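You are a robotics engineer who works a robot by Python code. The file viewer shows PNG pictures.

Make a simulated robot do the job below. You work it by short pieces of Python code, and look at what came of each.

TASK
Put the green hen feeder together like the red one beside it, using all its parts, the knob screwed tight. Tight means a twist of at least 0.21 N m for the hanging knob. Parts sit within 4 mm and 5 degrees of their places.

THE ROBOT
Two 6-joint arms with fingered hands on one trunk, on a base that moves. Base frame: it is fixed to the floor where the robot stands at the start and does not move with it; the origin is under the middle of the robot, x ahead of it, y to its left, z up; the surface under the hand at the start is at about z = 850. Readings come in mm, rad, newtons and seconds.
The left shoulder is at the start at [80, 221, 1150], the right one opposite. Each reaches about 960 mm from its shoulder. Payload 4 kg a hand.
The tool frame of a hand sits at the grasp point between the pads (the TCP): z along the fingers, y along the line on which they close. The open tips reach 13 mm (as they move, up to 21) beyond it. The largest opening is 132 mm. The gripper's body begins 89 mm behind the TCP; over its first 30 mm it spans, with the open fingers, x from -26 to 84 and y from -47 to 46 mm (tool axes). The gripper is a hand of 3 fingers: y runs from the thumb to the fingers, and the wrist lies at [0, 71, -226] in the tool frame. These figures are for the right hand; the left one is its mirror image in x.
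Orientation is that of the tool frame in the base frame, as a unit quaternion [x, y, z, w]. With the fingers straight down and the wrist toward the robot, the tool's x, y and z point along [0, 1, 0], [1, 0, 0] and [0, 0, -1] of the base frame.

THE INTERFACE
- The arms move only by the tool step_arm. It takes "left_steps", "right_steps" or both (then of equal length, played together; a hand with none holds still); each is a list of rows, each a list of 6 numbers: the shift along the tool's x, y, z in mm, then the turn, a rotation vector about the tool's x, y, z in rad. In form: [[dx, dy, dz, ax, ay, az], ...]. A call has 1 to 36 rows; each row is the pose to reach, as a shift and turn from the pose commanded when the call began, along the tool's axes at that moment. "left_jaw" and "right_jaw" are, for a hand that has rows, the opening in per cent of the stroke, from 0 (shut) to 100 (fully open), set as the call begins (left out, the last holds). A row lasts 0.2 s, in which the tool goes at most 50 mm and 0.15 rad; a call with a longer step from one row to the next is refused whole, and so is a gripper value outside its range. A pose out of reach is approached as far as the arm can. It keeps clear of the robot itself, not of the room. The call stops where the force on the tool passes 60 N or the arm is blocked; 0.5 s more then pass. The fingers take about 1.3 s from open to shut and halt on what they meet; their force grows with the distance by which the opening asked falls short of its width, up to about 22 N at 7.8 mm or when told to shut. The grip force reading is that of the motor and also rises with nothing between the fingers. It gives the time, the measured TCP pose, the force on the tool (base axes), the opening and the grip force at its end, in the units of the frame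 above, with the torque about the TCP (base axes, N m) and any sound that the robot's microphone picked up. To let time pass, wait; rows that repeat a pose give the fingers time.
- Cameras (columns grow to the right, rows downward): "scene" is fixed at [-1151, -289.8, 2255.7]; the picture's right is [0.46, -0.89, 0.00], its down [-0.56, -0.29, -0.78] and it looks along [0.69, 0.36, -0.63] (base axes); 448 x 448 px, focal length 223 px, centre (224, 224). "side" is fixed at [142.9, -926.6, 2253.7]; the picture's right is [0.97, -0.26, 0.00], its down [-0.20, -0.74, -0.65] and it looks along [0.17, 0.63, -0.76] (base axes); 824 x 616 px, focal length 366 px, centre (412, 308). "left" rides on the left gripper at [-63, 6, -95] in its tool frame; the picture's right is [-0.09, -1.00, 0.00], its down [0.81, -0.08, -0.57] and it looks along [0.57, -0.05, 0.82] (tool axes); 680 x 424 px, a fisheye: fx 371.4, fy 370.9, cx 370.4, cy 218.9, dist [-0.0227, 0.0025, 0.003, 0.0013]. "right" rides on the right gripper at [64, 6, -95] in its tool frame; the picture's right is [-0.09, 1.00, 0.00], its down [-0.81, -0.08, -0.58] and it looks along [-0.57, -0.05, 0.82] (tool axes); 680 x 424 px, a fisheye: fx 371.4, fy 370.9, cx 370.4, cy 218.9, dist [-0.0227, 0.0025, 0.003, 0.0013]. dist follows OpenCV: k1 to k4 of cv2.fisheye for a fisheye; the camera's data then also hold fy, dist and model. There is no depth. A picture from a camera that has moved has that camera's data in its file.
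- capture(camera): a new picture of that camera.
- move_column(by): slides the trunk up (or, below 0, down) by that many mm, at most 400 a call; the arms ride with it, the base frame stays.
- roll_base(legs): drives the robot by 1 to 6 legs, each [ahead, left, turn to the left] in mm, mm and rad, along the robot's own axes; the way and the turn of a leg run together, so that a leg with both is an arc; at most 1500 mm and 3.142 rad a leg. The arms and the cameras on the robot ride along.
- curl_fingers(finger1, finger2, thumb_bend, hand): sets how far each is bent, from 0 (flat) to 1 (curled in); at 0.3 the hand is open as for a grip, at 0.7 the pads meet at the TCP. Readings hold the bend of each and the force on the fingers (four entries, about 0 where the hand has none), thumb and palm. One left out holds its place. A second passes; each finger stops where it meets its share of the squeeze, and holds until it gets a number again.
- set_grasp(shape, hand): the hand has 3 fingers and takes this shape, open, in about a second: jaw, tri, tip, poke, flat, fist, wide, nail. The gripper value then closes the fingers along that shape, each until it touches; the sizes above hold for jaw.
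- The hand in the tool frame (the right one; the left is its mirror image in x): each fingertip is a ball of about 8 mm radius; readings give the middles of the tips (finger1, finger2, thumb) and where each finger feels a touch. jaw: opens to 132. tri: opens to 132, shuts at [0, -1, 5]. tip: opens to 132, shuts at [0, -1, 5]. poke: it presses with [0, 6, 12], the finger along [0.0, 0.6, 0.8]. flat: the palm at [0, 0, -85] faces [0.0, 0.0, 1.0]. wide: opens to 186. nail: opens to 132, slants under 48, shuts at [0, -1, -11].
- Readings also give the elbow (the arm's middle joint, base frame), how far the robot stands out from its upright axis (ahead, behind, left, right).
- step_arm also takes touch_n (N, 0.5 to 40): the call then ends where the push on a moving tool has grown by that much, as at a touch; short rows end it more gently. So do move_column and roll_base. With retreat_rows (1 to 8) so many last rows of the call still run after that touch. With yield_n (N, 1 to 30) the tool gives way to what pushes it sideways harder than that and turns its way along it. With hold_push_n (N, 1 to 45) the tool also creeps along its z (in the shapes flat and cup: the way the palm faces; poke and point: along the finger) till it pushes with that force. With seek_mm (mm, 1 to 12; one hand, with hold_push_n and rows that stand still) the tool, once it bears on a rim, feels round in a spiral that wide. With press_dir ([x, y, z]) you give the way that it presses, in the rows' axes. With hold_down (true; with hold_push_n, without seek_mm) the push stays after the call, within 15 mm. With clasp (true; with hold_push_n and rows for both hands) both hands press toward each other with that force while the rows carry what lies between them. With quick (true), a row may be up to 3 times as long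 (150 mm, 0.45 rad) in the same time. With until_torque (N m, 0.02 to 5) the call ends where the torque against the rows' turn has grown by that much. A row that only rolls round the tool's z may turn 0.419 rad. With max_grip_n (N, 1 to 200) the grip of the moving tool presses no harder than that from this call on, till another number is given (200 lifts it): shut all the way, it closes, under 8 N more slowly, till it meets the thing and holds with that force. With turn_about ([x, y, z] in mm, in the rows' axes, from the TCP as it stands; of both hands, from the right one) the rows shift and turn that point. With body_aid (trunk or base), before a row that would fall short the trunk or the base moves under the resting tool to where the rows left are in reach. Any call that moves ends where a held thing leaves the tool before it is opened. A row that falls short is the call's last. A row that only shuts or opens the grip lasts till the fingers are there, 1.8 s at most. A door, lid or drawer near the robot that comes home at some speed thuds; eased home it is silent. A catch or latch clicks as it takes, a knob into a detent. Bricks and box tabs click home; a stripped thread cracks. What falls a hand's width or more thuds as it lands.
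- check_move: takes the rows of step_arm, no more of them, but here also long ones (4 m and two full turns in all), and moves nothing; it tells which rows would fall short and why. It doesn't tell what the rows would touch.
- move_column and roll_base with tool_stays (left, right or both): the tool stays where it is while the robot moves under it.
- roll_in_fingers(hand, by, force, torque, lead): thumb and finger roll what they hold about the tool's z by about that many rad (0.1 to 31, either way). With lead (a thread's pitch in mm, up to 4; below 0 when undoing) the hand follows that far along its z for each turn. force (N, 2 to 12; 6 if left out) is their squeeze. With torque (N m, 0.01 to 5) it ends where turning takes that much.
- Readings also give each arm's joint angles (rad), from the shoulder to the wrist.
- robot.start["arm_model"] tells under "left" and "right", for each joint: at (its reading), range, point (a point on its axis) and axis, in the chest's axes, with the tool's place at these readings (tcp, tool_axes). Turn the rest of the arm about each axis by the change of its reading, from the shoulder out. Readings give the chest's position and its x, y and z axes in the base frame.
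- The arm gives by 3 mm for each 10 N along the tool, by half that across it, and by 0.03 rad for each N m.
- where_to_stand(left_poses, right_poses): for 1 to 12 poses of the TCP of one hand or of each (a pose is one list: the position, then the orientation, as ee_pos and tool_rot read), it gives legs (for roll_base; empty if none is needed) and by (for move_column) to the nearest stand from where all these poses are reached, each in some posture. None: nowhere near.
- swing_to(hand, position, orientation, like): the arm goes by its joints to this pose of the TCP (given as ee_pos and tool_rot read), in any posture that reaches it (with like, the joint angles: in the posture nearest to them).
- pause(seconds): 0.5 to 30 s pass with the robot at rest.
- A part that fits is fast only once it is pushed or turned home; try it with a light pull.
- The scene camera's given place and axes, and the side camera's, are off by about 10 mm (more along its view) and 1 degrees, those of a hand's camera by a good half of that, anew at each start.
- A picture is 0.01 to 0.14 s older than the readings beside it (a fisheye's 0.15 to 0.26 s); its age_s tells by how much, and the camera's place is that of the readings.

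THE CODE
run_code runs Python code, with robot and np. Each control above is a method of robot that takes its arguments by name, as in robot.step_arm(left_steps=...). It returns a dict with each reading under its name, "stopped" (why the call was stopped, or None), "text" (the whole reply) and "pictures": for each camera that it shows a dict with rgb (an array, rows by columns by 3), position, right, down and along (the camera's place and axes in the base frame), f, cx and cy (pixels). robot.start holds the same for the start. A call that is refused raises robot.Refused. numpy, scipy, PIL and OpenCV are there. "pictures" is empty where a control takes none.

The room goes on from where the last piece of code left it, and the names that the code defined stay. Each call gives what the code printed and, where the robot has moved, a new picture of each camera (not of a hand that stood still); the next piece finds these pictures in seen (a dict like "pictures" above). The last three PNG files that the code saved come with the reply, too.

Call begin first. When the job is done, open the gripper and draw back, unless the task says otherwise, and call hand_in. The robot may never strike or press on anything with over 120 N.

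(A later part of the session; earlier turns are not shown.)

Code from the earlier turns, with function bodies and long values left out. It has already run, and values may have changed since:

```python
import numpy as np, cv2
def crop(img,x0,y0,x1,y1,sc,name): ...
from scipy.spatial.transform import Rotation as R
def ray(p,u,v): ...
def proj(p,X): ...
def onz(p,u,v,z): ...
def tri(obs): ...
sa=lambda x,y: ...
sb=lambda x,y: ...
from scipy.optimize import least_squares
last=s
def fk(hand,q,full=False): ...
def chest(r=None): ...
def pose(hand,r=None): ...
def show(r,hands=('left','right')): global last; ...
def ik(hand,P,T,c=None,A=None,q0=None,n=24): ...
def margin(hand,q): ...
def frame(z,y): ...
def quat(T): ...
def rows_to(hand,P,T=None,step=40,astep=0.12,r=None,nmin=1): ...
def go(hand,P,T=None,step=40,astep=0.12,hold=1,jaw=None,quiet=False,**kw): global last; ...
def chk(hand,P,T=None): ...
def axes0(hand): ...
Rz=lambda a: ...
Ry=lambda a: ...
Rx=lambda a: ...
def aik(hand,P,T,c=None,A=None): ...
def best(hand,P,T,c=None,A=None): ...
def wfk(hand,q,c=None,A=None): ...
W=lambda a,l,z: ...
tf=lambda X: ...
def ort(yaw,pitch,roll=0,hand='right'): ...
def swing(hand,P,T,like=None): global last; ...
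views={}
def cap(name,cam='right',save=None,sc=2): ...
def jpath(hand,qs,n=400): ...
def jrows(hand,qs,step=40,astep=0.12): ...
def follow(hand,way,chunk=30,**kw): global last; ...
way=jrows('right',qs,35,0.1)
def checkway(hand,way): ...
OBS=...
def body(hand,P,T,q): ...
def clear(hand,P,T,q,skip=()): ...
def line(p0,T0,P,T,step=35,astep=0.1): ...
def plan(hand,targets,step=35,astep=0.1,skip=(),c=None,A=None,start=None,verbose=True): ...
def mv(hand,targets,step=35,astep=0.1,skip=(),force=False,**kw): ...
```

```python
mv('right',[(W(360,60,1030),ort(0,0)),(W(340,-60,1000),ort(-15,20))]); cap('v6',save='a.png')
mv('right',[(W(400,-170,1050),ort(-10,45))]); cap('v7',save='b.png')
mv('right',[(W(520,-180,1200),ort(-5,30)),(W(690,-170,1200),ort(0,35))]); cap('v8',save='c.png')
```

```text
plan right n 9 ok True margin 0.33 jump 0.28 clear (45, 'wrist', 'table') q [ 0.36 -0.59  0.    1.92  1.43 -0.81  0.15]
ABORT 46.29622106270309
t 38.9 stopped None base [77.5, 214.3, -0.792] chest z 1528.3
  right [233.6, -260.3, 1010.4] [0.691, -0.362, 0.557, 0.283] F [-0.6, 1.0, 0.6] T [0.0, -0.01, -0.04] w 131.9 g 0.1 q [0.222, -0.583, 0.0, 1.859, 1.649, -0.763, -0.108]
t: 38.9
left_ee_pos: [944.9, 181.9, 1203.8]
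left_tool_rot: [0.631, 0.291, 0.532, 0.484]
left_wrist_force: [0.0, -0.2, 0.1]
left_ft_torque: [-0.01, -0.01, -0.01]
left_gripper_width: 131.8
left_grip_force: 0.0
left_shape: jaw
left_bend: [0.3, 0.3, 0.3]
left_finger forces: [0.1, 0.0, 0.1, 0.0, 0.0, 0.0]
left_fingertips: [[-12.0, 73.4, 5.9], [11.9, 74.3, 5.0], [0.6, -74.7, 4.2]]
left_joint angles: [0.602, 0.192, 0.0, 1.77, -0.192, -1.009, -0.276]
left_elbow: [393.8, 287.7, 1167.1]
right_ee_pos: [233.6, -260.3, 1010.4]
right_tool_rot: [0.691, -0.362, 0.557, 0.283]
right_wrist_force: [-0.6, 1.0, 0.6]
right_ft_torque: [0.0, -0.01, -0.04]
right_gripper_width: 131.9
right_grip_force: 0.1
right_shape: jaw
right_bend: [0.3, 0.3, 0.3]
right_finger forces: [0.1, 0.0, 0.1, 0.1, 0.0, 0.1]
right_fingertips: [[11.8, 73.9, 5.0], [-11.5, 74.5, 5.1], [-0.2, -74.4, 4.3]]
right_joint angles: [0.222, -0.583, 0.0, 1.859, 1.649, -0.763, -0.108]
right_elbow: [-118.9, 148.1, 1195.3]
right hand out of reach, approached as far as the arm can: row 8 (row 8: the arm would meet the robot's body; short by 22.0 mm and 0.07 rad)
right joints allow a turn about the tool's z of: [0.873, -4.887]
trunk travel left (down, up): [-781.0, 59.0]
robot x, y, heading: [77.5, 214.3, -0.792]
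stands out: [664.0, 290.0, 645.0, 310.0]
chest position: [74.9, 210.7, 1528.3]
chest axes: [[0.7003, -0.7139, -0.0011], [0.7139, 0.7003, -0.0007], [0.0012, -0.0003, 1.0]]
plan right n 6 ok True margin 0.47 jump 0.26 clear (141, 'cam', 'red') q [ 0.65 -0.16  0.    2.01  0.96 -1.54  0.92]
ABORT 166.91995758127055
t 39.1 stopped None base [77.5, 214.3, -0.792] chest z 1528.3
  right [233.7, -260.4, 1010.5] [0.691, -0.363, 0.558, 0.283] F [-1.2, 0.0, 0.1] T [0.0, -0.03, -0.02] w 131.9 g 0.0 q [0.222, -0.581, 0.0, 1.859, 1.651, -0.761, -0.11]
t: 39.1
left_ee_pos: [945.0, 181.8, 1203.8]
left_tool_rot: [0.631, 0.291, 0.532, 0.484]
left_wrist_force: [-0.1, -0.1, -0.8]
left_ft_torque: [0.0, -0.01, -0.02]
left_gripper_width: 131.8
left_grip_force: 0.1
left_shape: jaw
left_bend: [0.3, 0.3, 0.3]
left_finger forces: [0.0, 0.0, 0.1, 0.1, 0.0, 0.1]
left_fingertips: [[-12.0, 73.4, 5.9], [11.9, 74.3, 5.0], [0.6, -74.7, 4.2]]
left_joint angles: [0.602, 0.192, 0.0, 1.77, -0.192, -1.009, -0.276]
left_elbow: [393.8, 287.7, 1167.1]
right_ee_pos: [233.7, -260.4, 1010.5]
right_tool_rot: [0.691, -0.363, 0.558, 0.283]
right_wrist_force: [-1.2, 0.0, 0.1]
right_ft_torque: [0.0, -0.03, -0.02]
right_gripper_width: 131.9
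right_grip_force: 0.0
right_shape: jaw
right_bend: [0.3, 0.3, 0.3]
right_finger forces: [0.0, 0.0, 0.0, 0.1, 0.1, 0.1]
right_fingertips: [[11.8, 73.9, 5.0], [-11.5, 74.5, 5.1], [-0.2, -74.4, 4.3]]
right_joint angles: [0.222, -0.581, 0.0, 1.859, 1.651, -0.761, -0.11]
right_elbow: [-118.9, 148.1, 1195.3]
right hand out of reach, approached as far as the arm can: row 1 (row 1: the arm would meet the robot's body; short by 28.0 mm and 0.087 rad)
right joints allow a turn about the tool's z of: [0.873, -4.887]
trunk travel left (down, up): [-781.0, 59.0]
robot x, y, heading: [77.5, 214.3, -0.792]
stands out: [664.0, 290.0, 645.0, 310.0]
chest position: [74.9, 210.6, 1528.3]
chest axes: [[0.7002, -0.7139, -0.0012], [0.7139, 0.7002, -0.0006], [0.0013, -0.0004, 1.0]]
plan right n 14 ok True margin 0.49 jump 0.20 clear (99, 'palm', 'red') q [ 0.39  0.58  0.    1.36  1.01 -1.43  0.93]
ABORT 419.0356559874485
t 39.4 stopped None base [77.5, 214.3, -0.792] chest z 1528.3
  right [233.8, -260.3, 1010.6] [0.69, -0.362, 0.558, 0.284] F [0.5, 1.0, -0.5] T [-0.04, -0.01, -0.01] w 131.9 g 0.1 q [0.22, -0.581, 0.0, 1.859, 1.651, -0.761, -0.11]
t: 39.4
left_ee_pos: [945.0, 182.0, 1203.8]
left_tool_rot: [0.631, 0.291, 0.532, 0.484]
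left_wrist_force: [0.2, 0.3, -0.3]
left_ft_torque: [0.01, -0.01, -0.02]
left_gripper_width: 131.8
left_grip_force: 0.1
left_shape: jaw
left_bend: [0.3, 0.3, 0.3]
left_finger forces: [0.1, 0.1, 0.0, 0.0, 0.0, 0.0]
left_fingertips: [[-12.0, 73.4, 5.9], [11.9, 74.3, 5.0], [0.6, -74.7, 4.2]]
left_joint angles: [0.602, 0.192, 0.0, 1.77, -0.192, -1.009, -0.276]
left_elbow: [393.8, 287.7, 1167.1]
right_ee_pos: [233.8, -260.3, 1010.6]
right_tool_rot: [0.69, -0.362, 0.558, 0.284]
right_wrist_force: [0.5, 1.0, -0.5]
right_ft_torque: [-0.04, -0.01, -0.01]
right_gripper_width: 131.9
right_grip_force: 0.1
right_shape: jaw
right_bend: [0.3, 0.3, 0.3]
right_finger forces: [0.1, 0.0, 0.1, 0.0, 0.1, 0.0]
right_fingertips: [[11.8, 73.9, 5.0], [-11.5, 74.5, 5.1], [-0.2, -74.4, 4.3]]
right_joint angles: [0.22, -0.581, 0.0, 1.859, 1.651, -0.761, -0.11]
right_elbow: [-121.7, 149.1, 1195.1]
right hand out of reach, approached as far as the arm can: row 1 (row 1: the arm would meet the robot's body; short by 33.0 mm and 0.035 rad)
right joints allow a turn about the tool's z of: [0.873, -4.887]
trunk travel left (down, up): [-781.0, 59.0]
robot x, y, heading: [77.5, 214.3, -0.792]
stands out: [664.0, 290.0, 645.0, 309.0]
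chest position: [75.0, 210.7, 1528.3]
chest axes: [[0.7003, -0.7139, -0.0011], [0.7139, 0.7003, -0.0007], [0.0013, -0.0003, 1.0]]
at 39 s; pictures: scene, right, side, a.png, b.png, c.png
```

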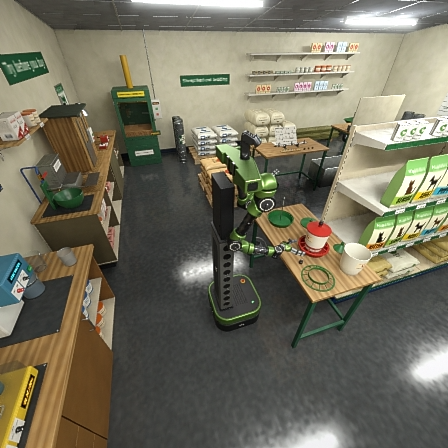

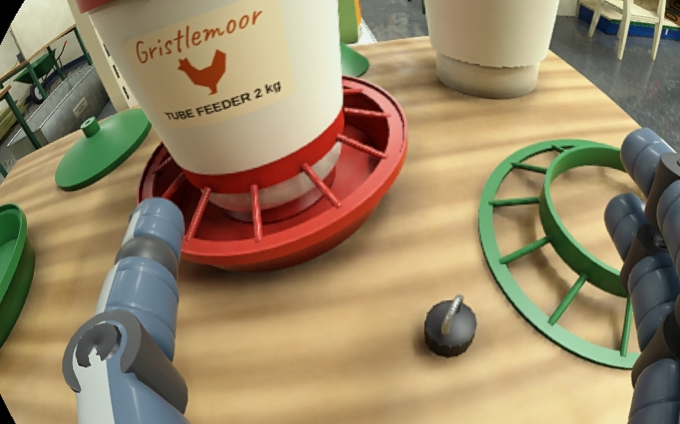

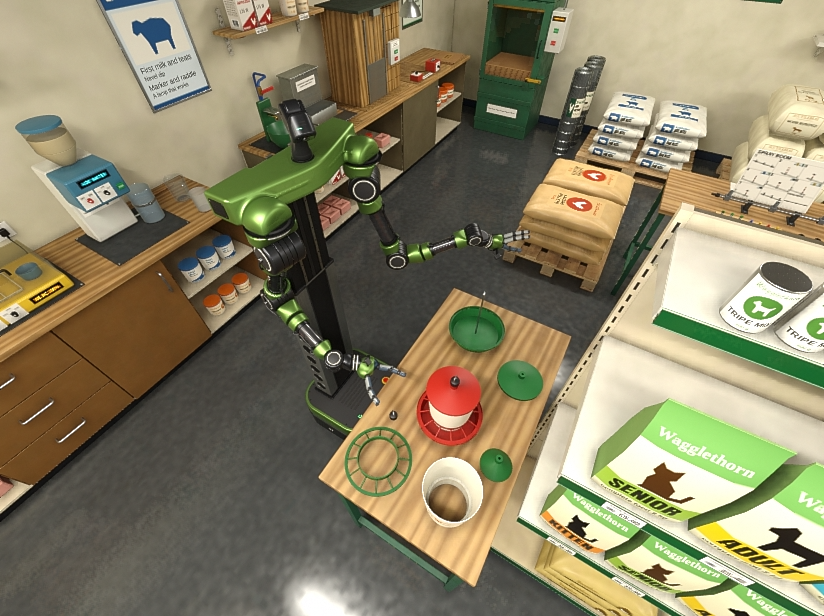

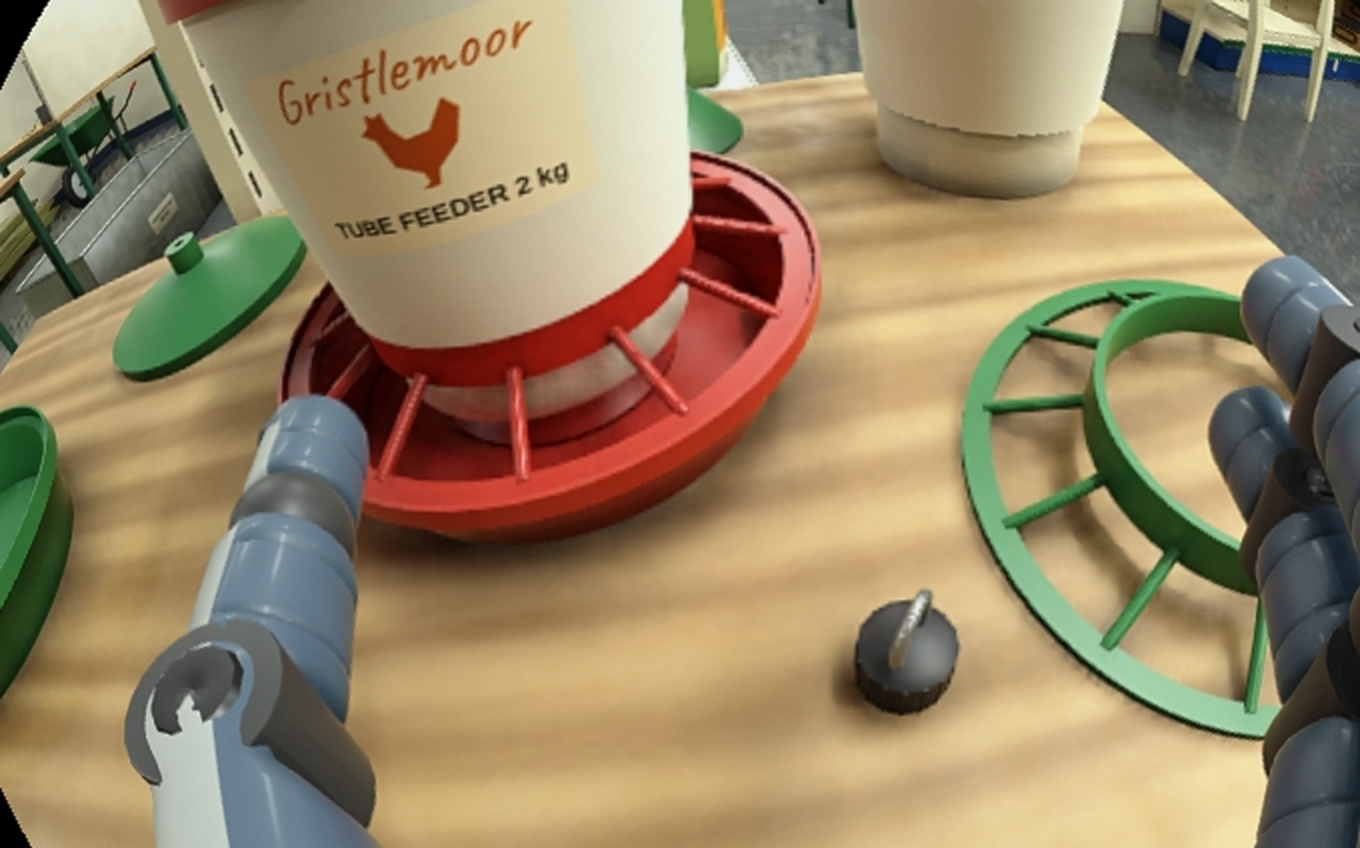

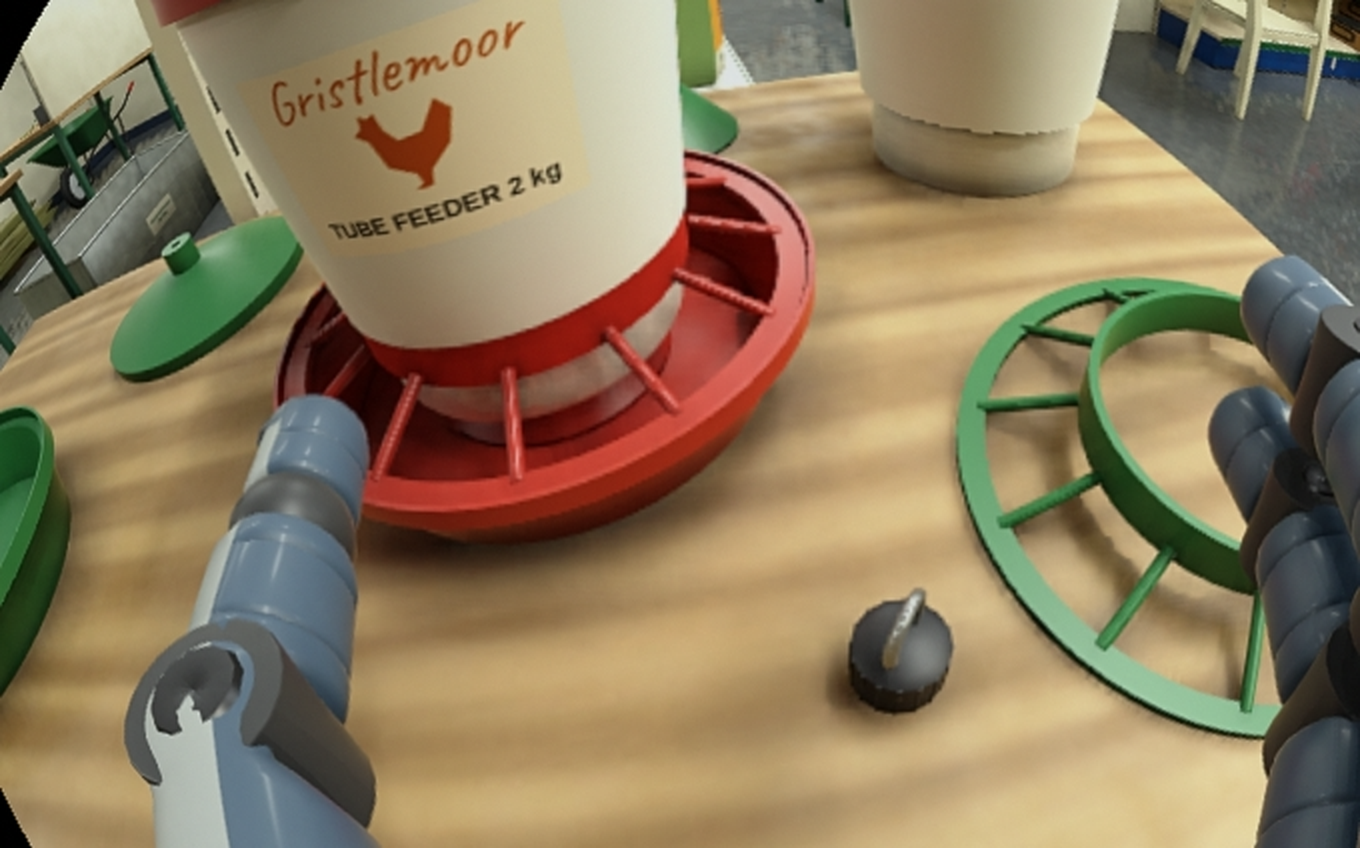

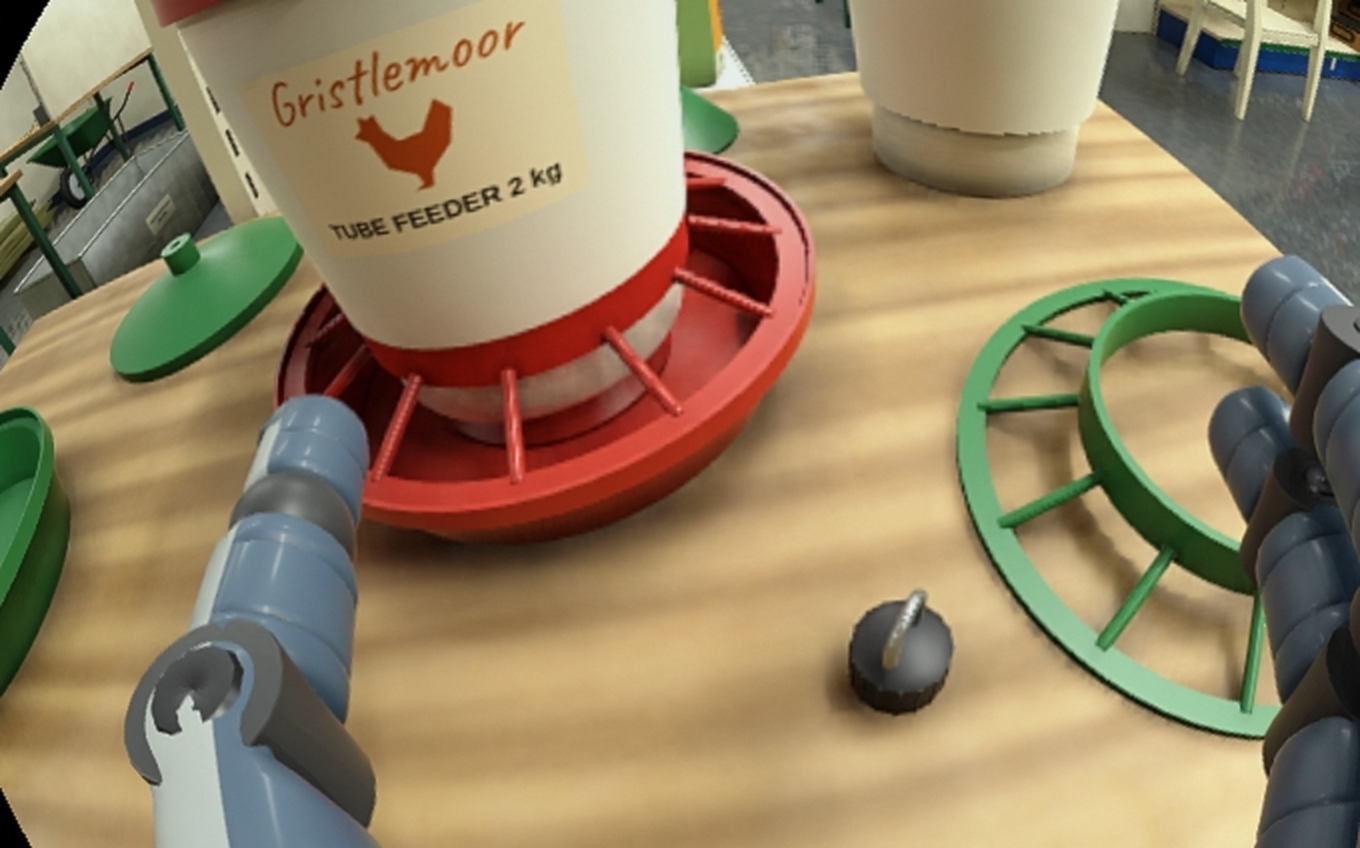

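```python
def follow(hand,way,chunk=30,hold=1,tol=15,**kw):
    global last
    i=0
    while i<len(way):
        p0,T0=pose(hand); rows=[]
        while i<len(way) and len(rows)<chunk:
            p,T=way[i][:2]; w=R.from_matrix(T0.T@T).as_rotvec()
            if np.linalg.norm(w)>2.2 and rows: p,T=way[i-1][:2]; break
            rows.append(np.r_[T0.T@(p-p0),w].tolist()); i+=1
        rows+= [rows[-1]]*hold
        r=robot.step_arm(**{hand+'_steps':rows},**kw); last=r
        err=np.linalg.norm(pose(hand)[0]-p)
        if r['stopped'] or err>tol:
            show(r,(hand,)); print(extra(r))
            if 'touch_n' in kw and r['stopped']: return r
            raise RuntimeError('move ended short by %.1f'%err)
    show(r,(hand,)); return r
def extra(r):
    return [l for l in r['text'].split('\n') if not l.startswith(('t:','left_','right_','trunk travel','robot x','stands','chest'))]
def mv(hand,targets,step=35,astep=0.1,skip=(),force=False,**kw):
    way,ok=plan(hand,targets,step,astep,skip)
    if not ok and not force: raise RuntimeError('plan not ok')
    t=checkway(hand,way)
    if not t.startswith('every row'):
        print(t); raise RuntimeError('check_move')
    return follow(hand,way,**kw)
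def cap(name,cam='right',save=None,sc=2,wait=0.6):
    global last
    if wait: last=robot.pause(seconds=wait)
    r=robot.capture(camera=cam); p=r['pictures'][cam]; views[name]=p
    p['cam']=cam
    if cam in('left','right'): p['tool']=pose(cam)
    if save: crop(p['rgb'],0,0,p['rgb'].shape[1],p['rgb'].shape[0],sc,save)
    return p
cap('v6')
mv('right',[(W(370,-10,1020),ort(0,35)),(W(420,-170,1050),ort(-5,50))]); cap('v7',save='b.png')
mv('right',[(W(520,-180,1200),ort(-5,40)),(W(700,-180,1200),ort(0,40))]); cap('v8',save='c.png')
```

```text
plan right n 10 ok True margin 0.35 jump 0.20 clear (100, 'cam', 'red') q [ 0.62 -0.05  0.    1.93  0.94 -1.66  0.98]
right hand would fall short: row 1, 2, 3, 4, 5, 6, 7, 8, 9, 10 (row 1: the arm would meet the robot's body; short by 4.0 mm and 0.087 rad; another posture of the arm reaches the last pose; with body_aid the robot looks for a place from which the rows are in reach)
right fingertips at the last pose, as now bent (base frame): [[122.0, -475.0, 1054.0], [111.0, -461.0, 1039.0], [231.0, -373.0, 1047.0]]
Traceback (most recent call last):
  File "code17", line 37, in <module>
    mv('right',[(W(370,-10,1020),ort(0,35)),(W(420,-170,1050),ort(-5,50))]); cap('v7',save='b.png')
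    ~~^^^^^^^^^^^^^^^^^^^^^^^^^^^^^^^^^^^^^^^^^^^^^^^^^^^^^^^^^^^^^^^^^^^^^
  File "code17", line 26, in mv
    print(t); raise RuntimeError('check_move')
              ^^^^^^^^^^^^^^^^^^^^^^^^^^^^^^^^
RuntimeError: check_move
at 40 s; pictures: scene, side
```

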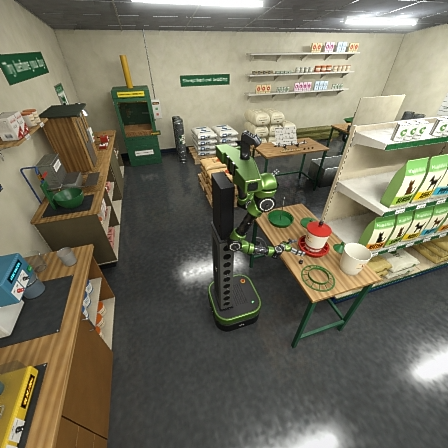

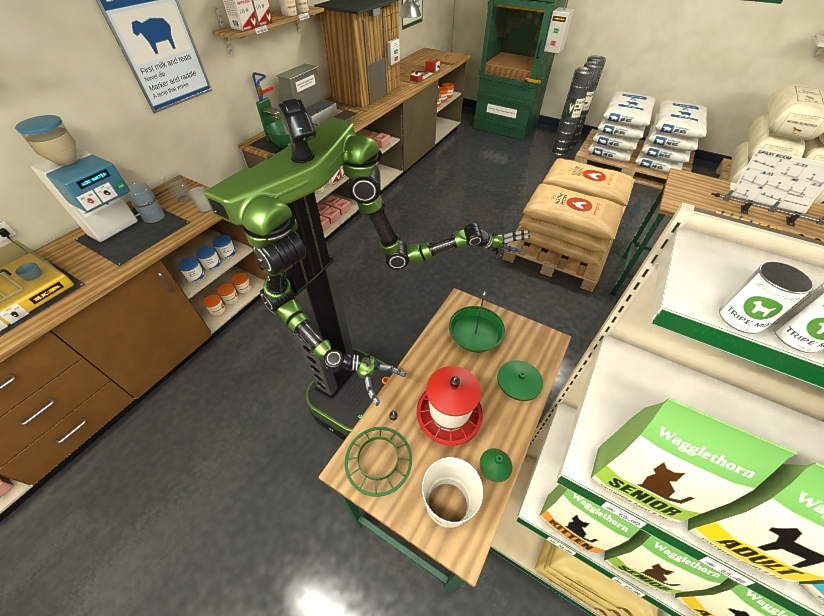

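```python
print(tf(pose('right')[0]))
mv('right',[(W(390,10,1015),None),(W(410,0,1030),ort(0,35)),(W(430,-170,1050),ort(-5,50))]); cap('v7',save='b.png')
mv('right',[(W(520,-180,1200),ort(-5,40)),(W(700,-180,1200),ort(0,40))]); cap('v8',save='c.png')
```

```text
[ 349.6   -15.66 1010.6 ]
plan right n 12 ok True margin 0.36 jump 0.25 clear (60, 'cam', 'red') q [ 0.6  -0.03  0.    1.91  0.94 -1.65  0.99]
t 43.1 stopped None base [77.5, 214.3, -0.792] chest z 1529.1
  right [178.5, -425.3, 1049.5] [0.849, -0.402, 0.311, 0.145] F [-0.8, -0.1, -0.4] T [0.0, 0.02, 0.02] w 131.9 g 0.1 q [0.616, -0.033, 0.0, 1.923, 0.942, -1.656, 0.984]
plan right n 12 ok True margin 0.35 jump 0.15 clear (120, 'palm', 'red') q [ 0.4   0.66  0.    1.27  0.97 -1.47  0.98]
t 46.8 stopped None base [77.5, 214.3, -0.792] chest z 1528.4
  right [362.7, -624.0, 1200.2] [0.837, -0.349, 0.388, 0.164] F [0.5, -0.9, -0.9] T [-0.02, 0.0, 0.03] w 131.9 g 0.0 q [0.398, 0.658, 0.0, 1.297, 0.965, -1.487, 0.991]
at 47 s; pictures: scene, right, side, b.png, c.png
```

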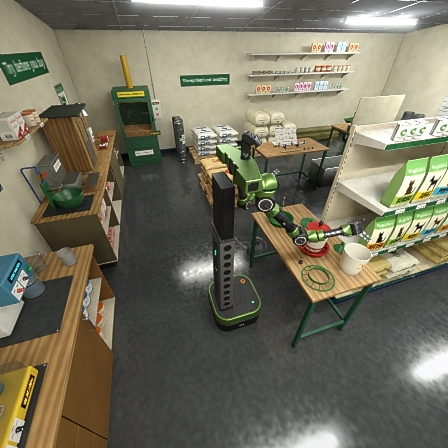

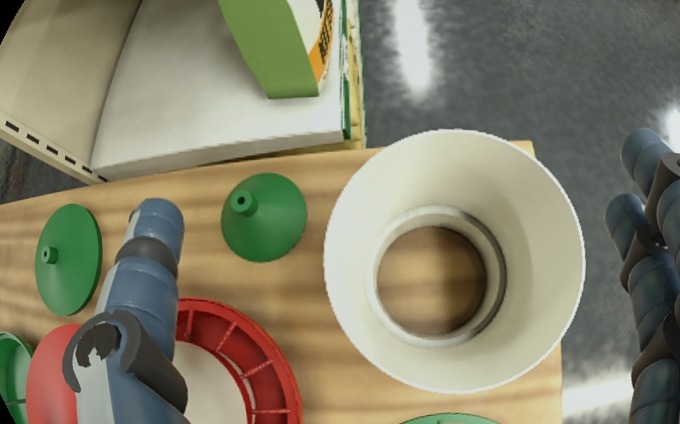

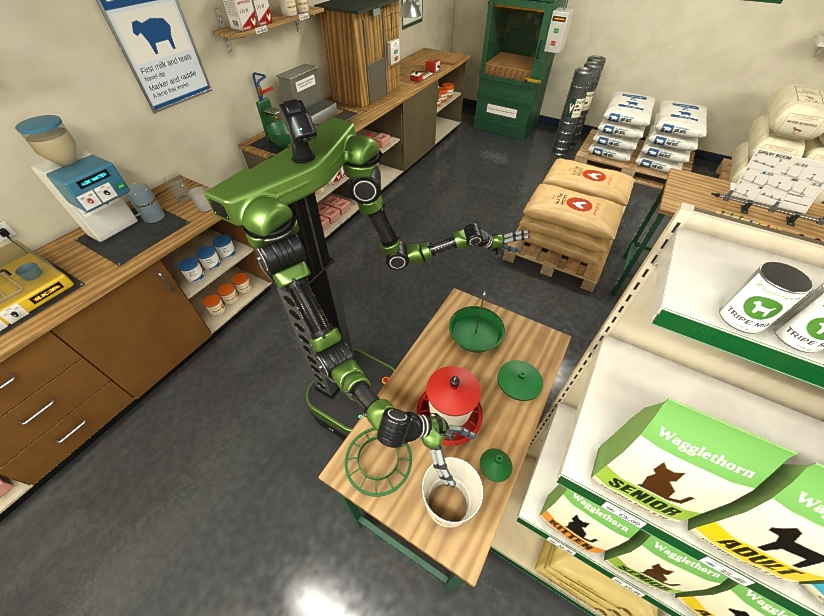

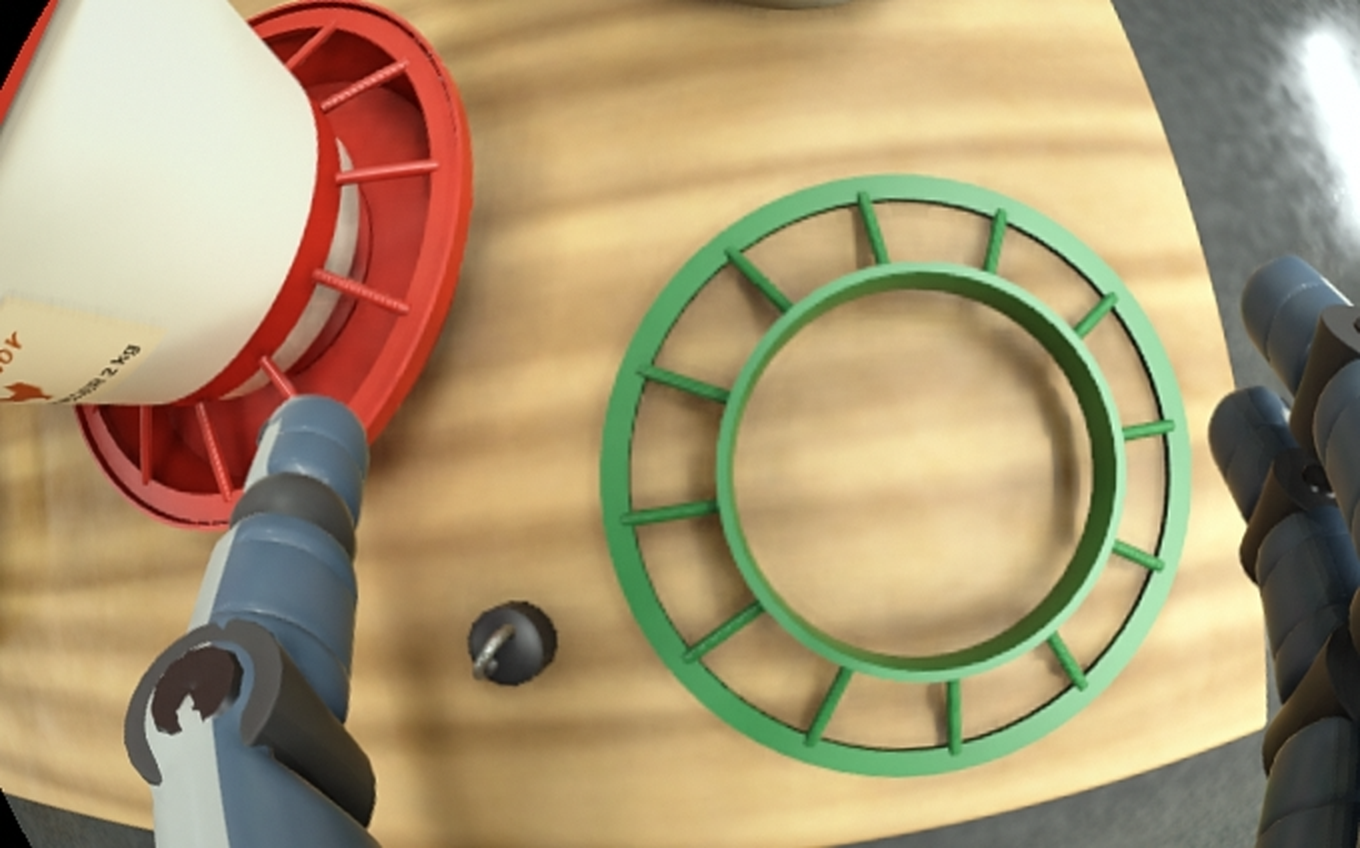

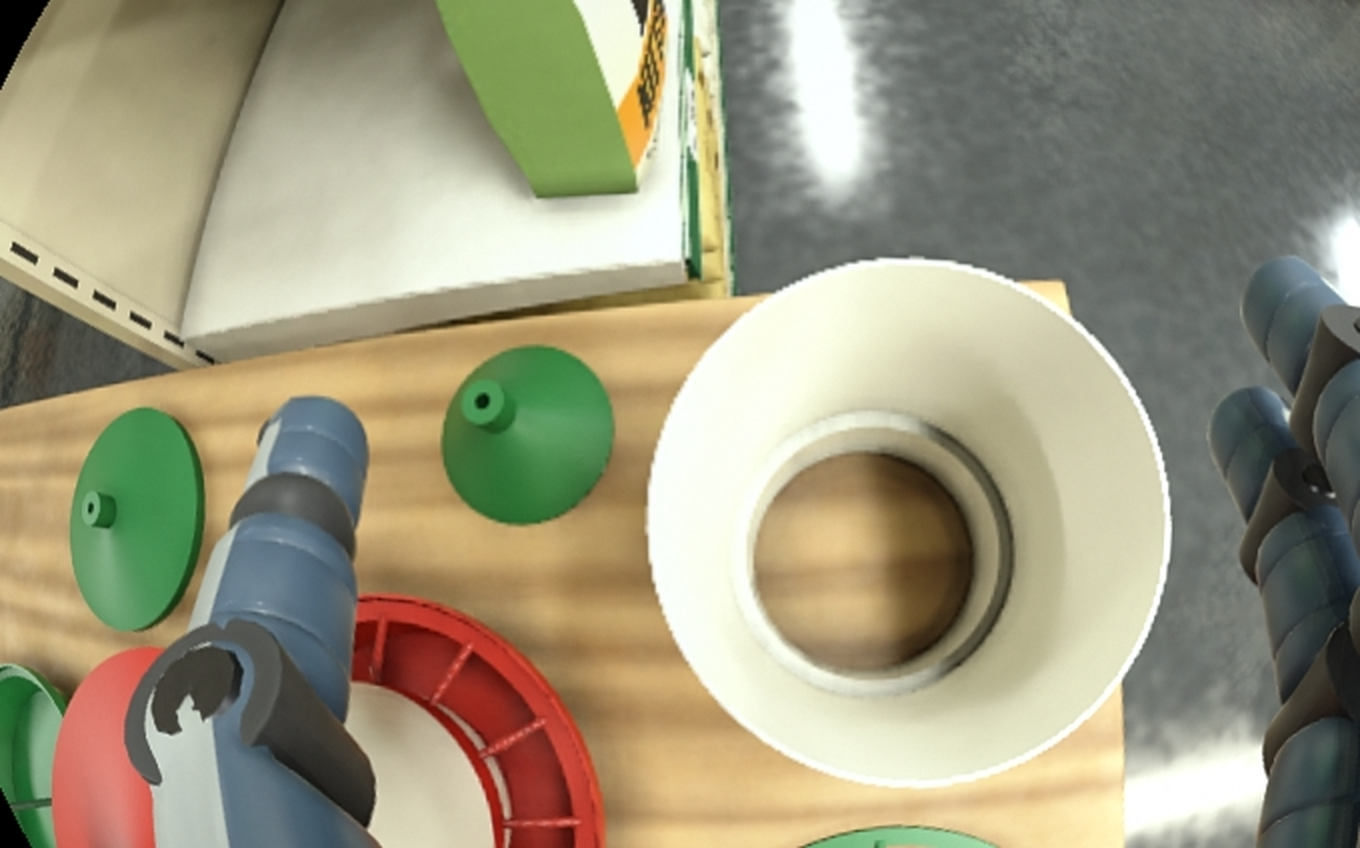

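```python
CAL={'right':np.zeros(6),'left':np.zeros(6)}
def cal(p,x=None):
    if x is None: x=CAL.get(p.get('cam'),np.zeros(6))
    M=np.stack([p['right'],p['down'],p['along']],1); M=R.from_matrix(M).as_matrix()
    M2=M@R.from_rotvec(x[3:]).as_matrix()
    q=dict(p); q['position']=p['position']+M@x[:3]; q['right'],q['down'],q['along']=M2.T
    return q
for k in views: views[k]['cam']='right'
h2=lambda x,y:(x/2-0.25,y/2-0.25)
PTS={'rodtop':dict(v1=(88,646),v2=(503,241),v3=(716,117)),
'rodbase':dict(v2=(646,503),v3=(778,683),v4=(87,648),v5=(12,608),v1=(360,716)),
'lidhub':dict(v1=(507,405),v2=(1050,351),v4=(386,313),v6=(177,244),v8=(91,508)),
'conehub':dict(v1=(986,323),v8=(483,401)),
'cornerFL':dict(v1=(300,344),v2=(820,94),v3=(930,268),v4=(187,351)),
'knobloop':dict(v6=(915,592),v7=(480,672))}
OB={k:[(v,)+h2(*xy) for v,xy in d.items()] for k,d in PTS.items()}
for k,o in OB.items():
    X,e=tri([(cal(views[v]),u,w) for v,u,w in o]); print(k,tf(X),np.round(e,1))
def ba(OB,cams=('right',),prior=(4,0.008)):
    names=list(OB); X0=np.concatenate([tri([(cal(views[v]),u,w) for v,u,w in OB[k]])[0] for k in names])
    nc=6*len(cams)
    def res(x):
        out=[]; cx={c:x[6*i:6*i+6] for i,c in enumerate(cams)}
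        cv_={}
        for i,k in enumerate(names):
            for v,u,w in OB[k]:
                if v not in cv_: cv_[v]=cal(views[v],cx.get(views[v]['cam']))
                out+=list((proj(cv_[v],x[nc+3*i:nc+3*i+3])[0]-[u,w])/0.8)
        for c in cams: out+=list(cx[c][:3]/prior[0])+list(cx[c][3:]/prior[1])
        return np.array(out)
    o=least_squares(res,np.r_[np.concatenate([CAL[c] for c in cams]),X0],loss='soft_l1',x_scale='jac')
    print('cal',[ (c,o.x[6*i:6*i+3],np.degrees(o.x[6*i+3:6*i+6])) for i,c in enumerate(cams)],'rms px',0.8*np.sqrt(np.mean(o.fun[:-nc]**2)))
    return {c:o.x[6*i:6*i+6] for i,c in enumerate(cams)},{k:o.x[nc+3*i:nc+3*i+3] for i,k in enumerate(names)}
c_,X_=ba(OB)
for k in X_: print(k,tf(X_[k]))
```

```text
rodtop [ 489.46  489.92 1149.9 ] [7.6 7.1 5.2]
rodbase [483.43 491.09 866.79] [12.1  7.9 10.3 12.4  2.2]
lidhub [755.35 360.85 918.07] [ 4.  11.4  6.9  5.4  3.6]
conehub [797.18 -25.32 942.36] [1.7 1.7]
cornerFL [887.71 710.15 865.08] [ 4.   8.6  5.9 10.5]
knobloop [369.14 -58.35 909.98] [2. 2.]
cal [('right', array([-16.78,  -7.58,  12.84]), array([-0.52, -0.13, -0.3 ]))] rms px 1.8316899708052874
rodtop [ 489.1   514.16 1141.42]
rodbase [483.72 505.15 864.76]
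lidhub [757.77 376.4  912.75]
conehub [806.35  -5.89 931.22]
cornerFL [885.63 729.64 856.57]
knobloop [381.4  -44.32 909.58]
at 47 s; pictures: none, as the robot has not moved
```

```python
mv('right',[(W(700,-100,1270),ort(0,30)),(W(740,20,1270),ort(5,35))]); cap('w1',save='a.png')
mv('right',[(W(680,280,1270),ort(30,25))]); cap('w2',save='b.png')
mv('right',[(W(500,400,1260),ort(40,35))]); cap('w3',save='c.png')
```

```text
plan right n 8 ok True margin 0.55 jump 0.07 clear (123, 'palm', 'red') q [ 0.08  0.69  0.    1.4   0.86 -1.34  1.17]
t 50.0 stopped None base [77.5, 214.3, -0.79] chest z 1528.5
  right [534.0, -514.5, 1270.7] [0.831, -0.306, 0.436, 0.16] F [0.6, 0.2, -0.7] T [-0.01, 0.01, 0.01] w 131.9 g 0.0 q [0.08, 0.681, 0.0, 1.421, 0.862, -1.346, 1.173]
plan right n 8 ok True margin 0.67 jump 0.04 clear (109, 'fore', 'red') q [-0.24  0.63  0.    1.4   1.02 -1.27  0.93]
t 52.9 stopped None base [77.5, 214.3, -0.792] chest z 1528.7
  right [676.6, -286.6, 1270.1] [0.836, -0.116, 0.532, 0.071] F [0.2, 0.9, -1.1] T [0.01, -0.01, 0.01] w 131.9 g 0.2 q [-0.244, 0.62, 0.0, 1.426, 1.009, -1.276, 0.946]
plan right n 7 ok True margin 0.57 jump 0.07 clear (113, 'fore', 'red') q [-0.53  0.45  0.    1.79  0.85 -1.44  1.28]
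t 55.4 stopped None base [77.5, 214.3, -0.792] chest z 1527.6
  right [635.9, -77.0, 1261.0] [0.886, -0.041, 0.461, 0.021] F [0.0, -0.6, -0.4] T [-0.02, 0.02, -0.03] w 131.9 g 0.1 q [-0.527, 0.45, 0.0, 1.799, 0.845, -1.45, 1.288]
at 56 s; pictures: scene, right, side, a.png, b.png, c.png
```

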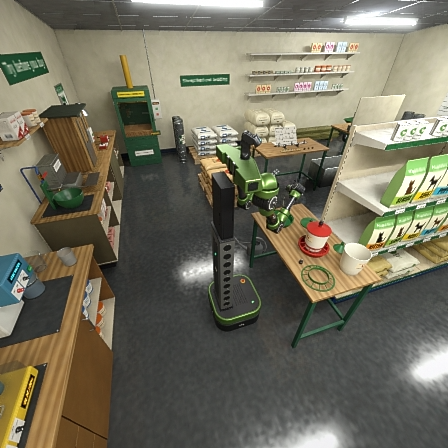

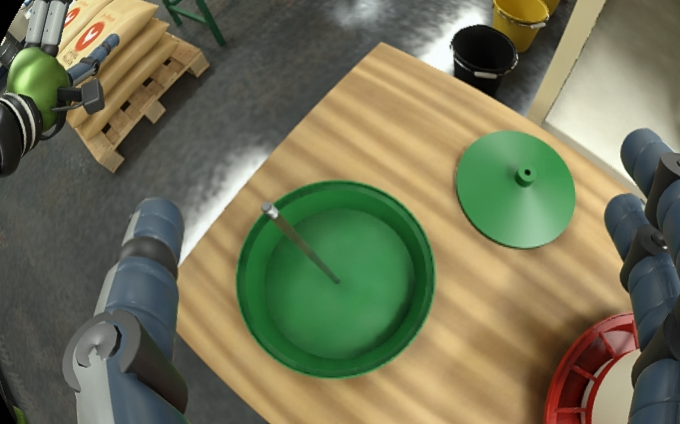

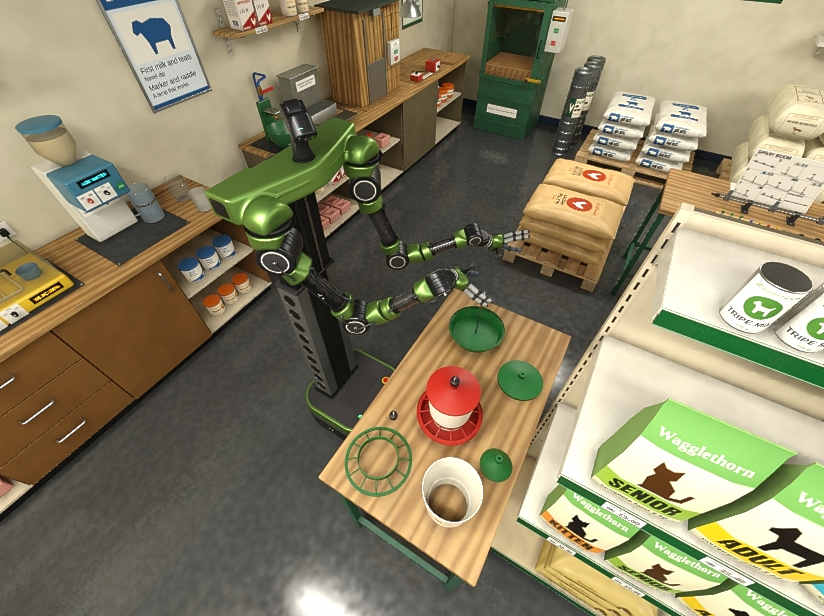

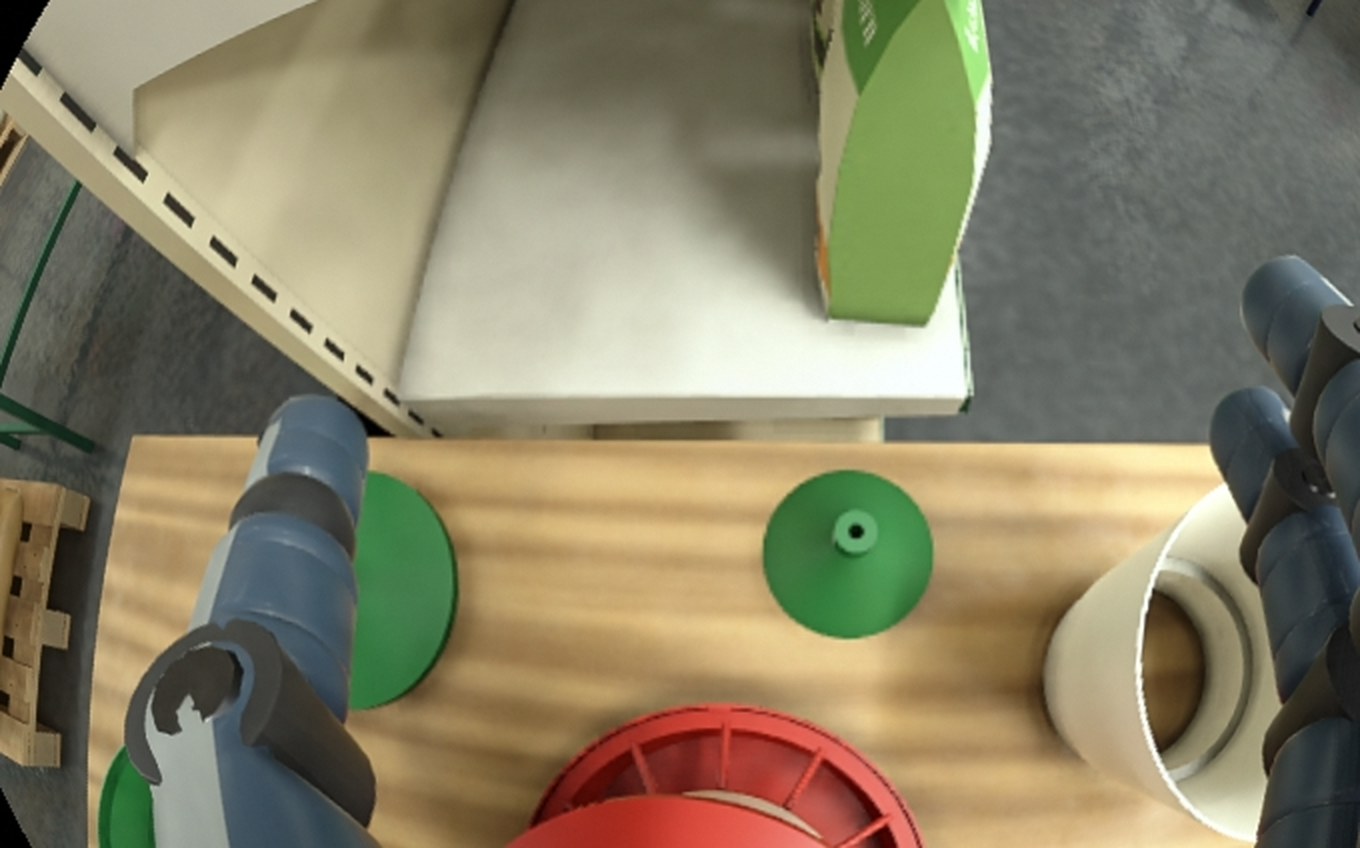

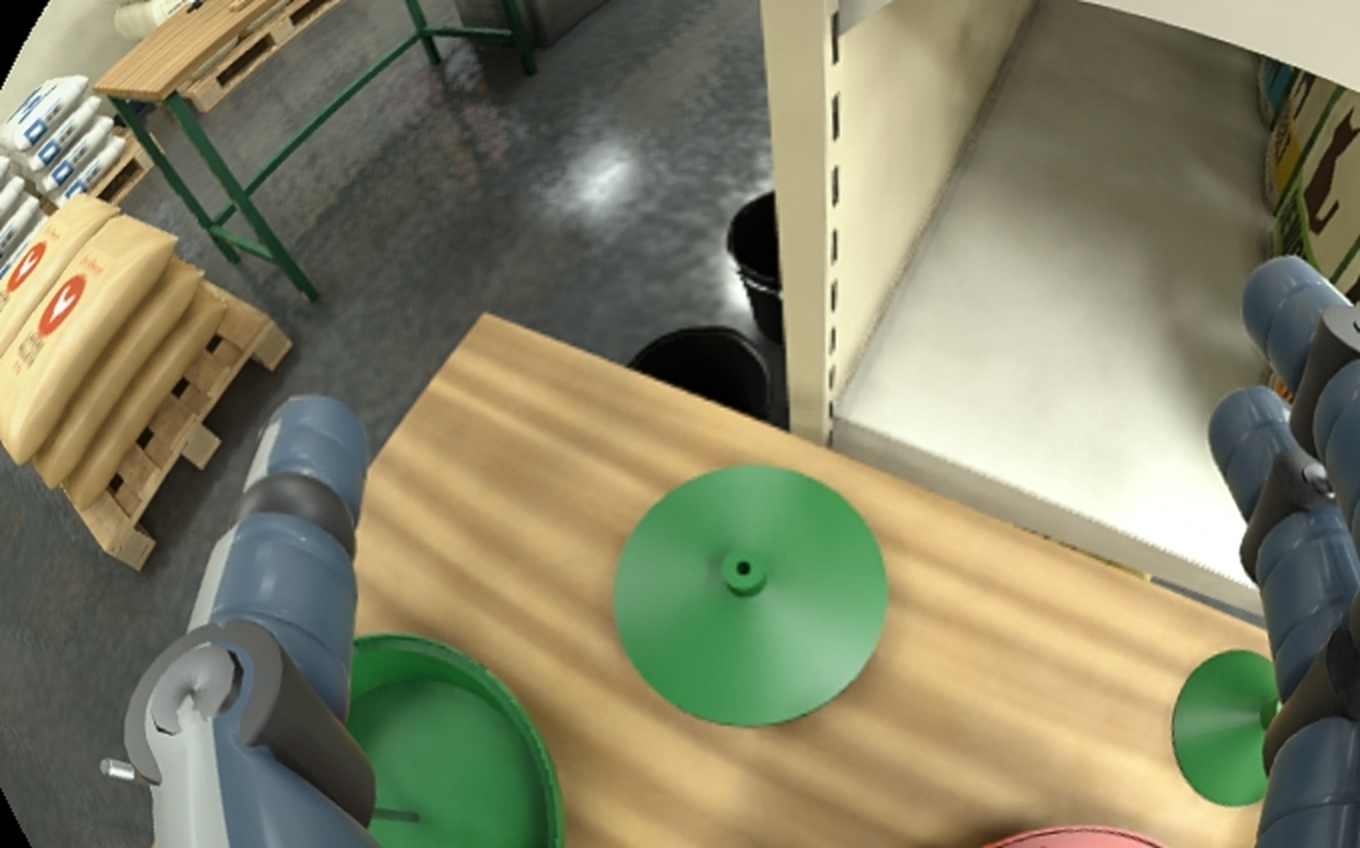

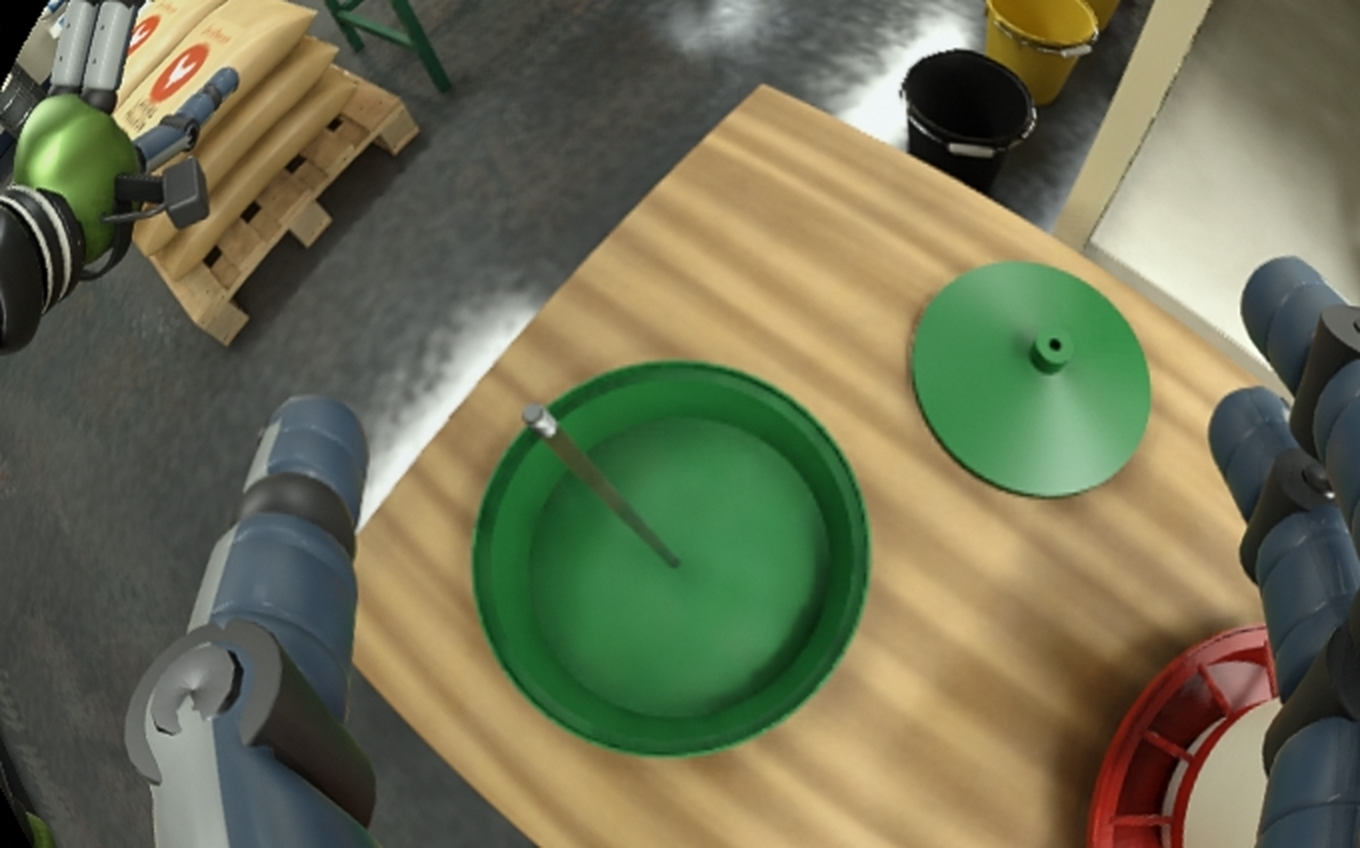

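```python
mv('right',[(W(420,420,1150),ort(45,5))]); cap('w4',save='a.png')
mv('right',[(W(470,380,1200),ort(70,15,35))]); cap('w5',save='b.png')
mv('right',[(W(400,470,1200),ort(20,15,-30))]); cap('w6',save='c.png')
```

```text
plan right n 6 ok True margin 0.66 jump 0.22 clear (100, 'fore', 'red') q [-0.61  0.06  0.    1.66  1.37 -0.91  0.3 ]
t 57.8 stopped None base [77.5, 214.3, -0.792] chest z 1527.6
  right [592.9, -4.9, 1148.5] [0.738, -0.004, 0.675, 0.005] F [0.8, 0.5, -0.2] T [0.0, -0.02, -0.02] w 131.9 g 0.1 q [-0.613, 0.051, 0.0, 1.67, 1.36, -0.895, 0.302]
plan right n 8 ok True margin 0.59 jump 0.09 clear (12, 'fore', 'red') q [-0.34  0.32  0.    1.46  1.7  -1.42  0.83]
t 60.4 stopped None base [77.5, 214.3, -0.792] chest z 1528.1
  right [600.8, -67.6, 1199.8] [0.791, -0.074, 0.527, -0.302] F [0.6, 0.8, -0.2] T [-0.02, -0.01, 0.01] w 131.9 g 0.1 q [-0.344, 0.307, 0.0, 1.489, 1.695, -1.408, 0.848]
plan right n 13 ok True margin 0.64 jump 0.15 clear (29, 'fore', 'red') q [-0.97  0.21  0.    1.84  0.08 -1.01  1.25]
t 64.0 stopped None base [77.5, 214.3, -0.792] chest z 1528.0
  right [616.2, 43.9, 1199.9] [0.793, 0.032, 0.539, 0.282] F [0.7, 0.5, 0.4] T [-0.05, 0.02, 0.0] w 131.9 g 0.0 q [-0.976, 0.202, 0.0, 1.852, 0.082, -1.019, 1.248]
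at 65 s; pictures: scene, right, side, a.png, b.png, c.png
```

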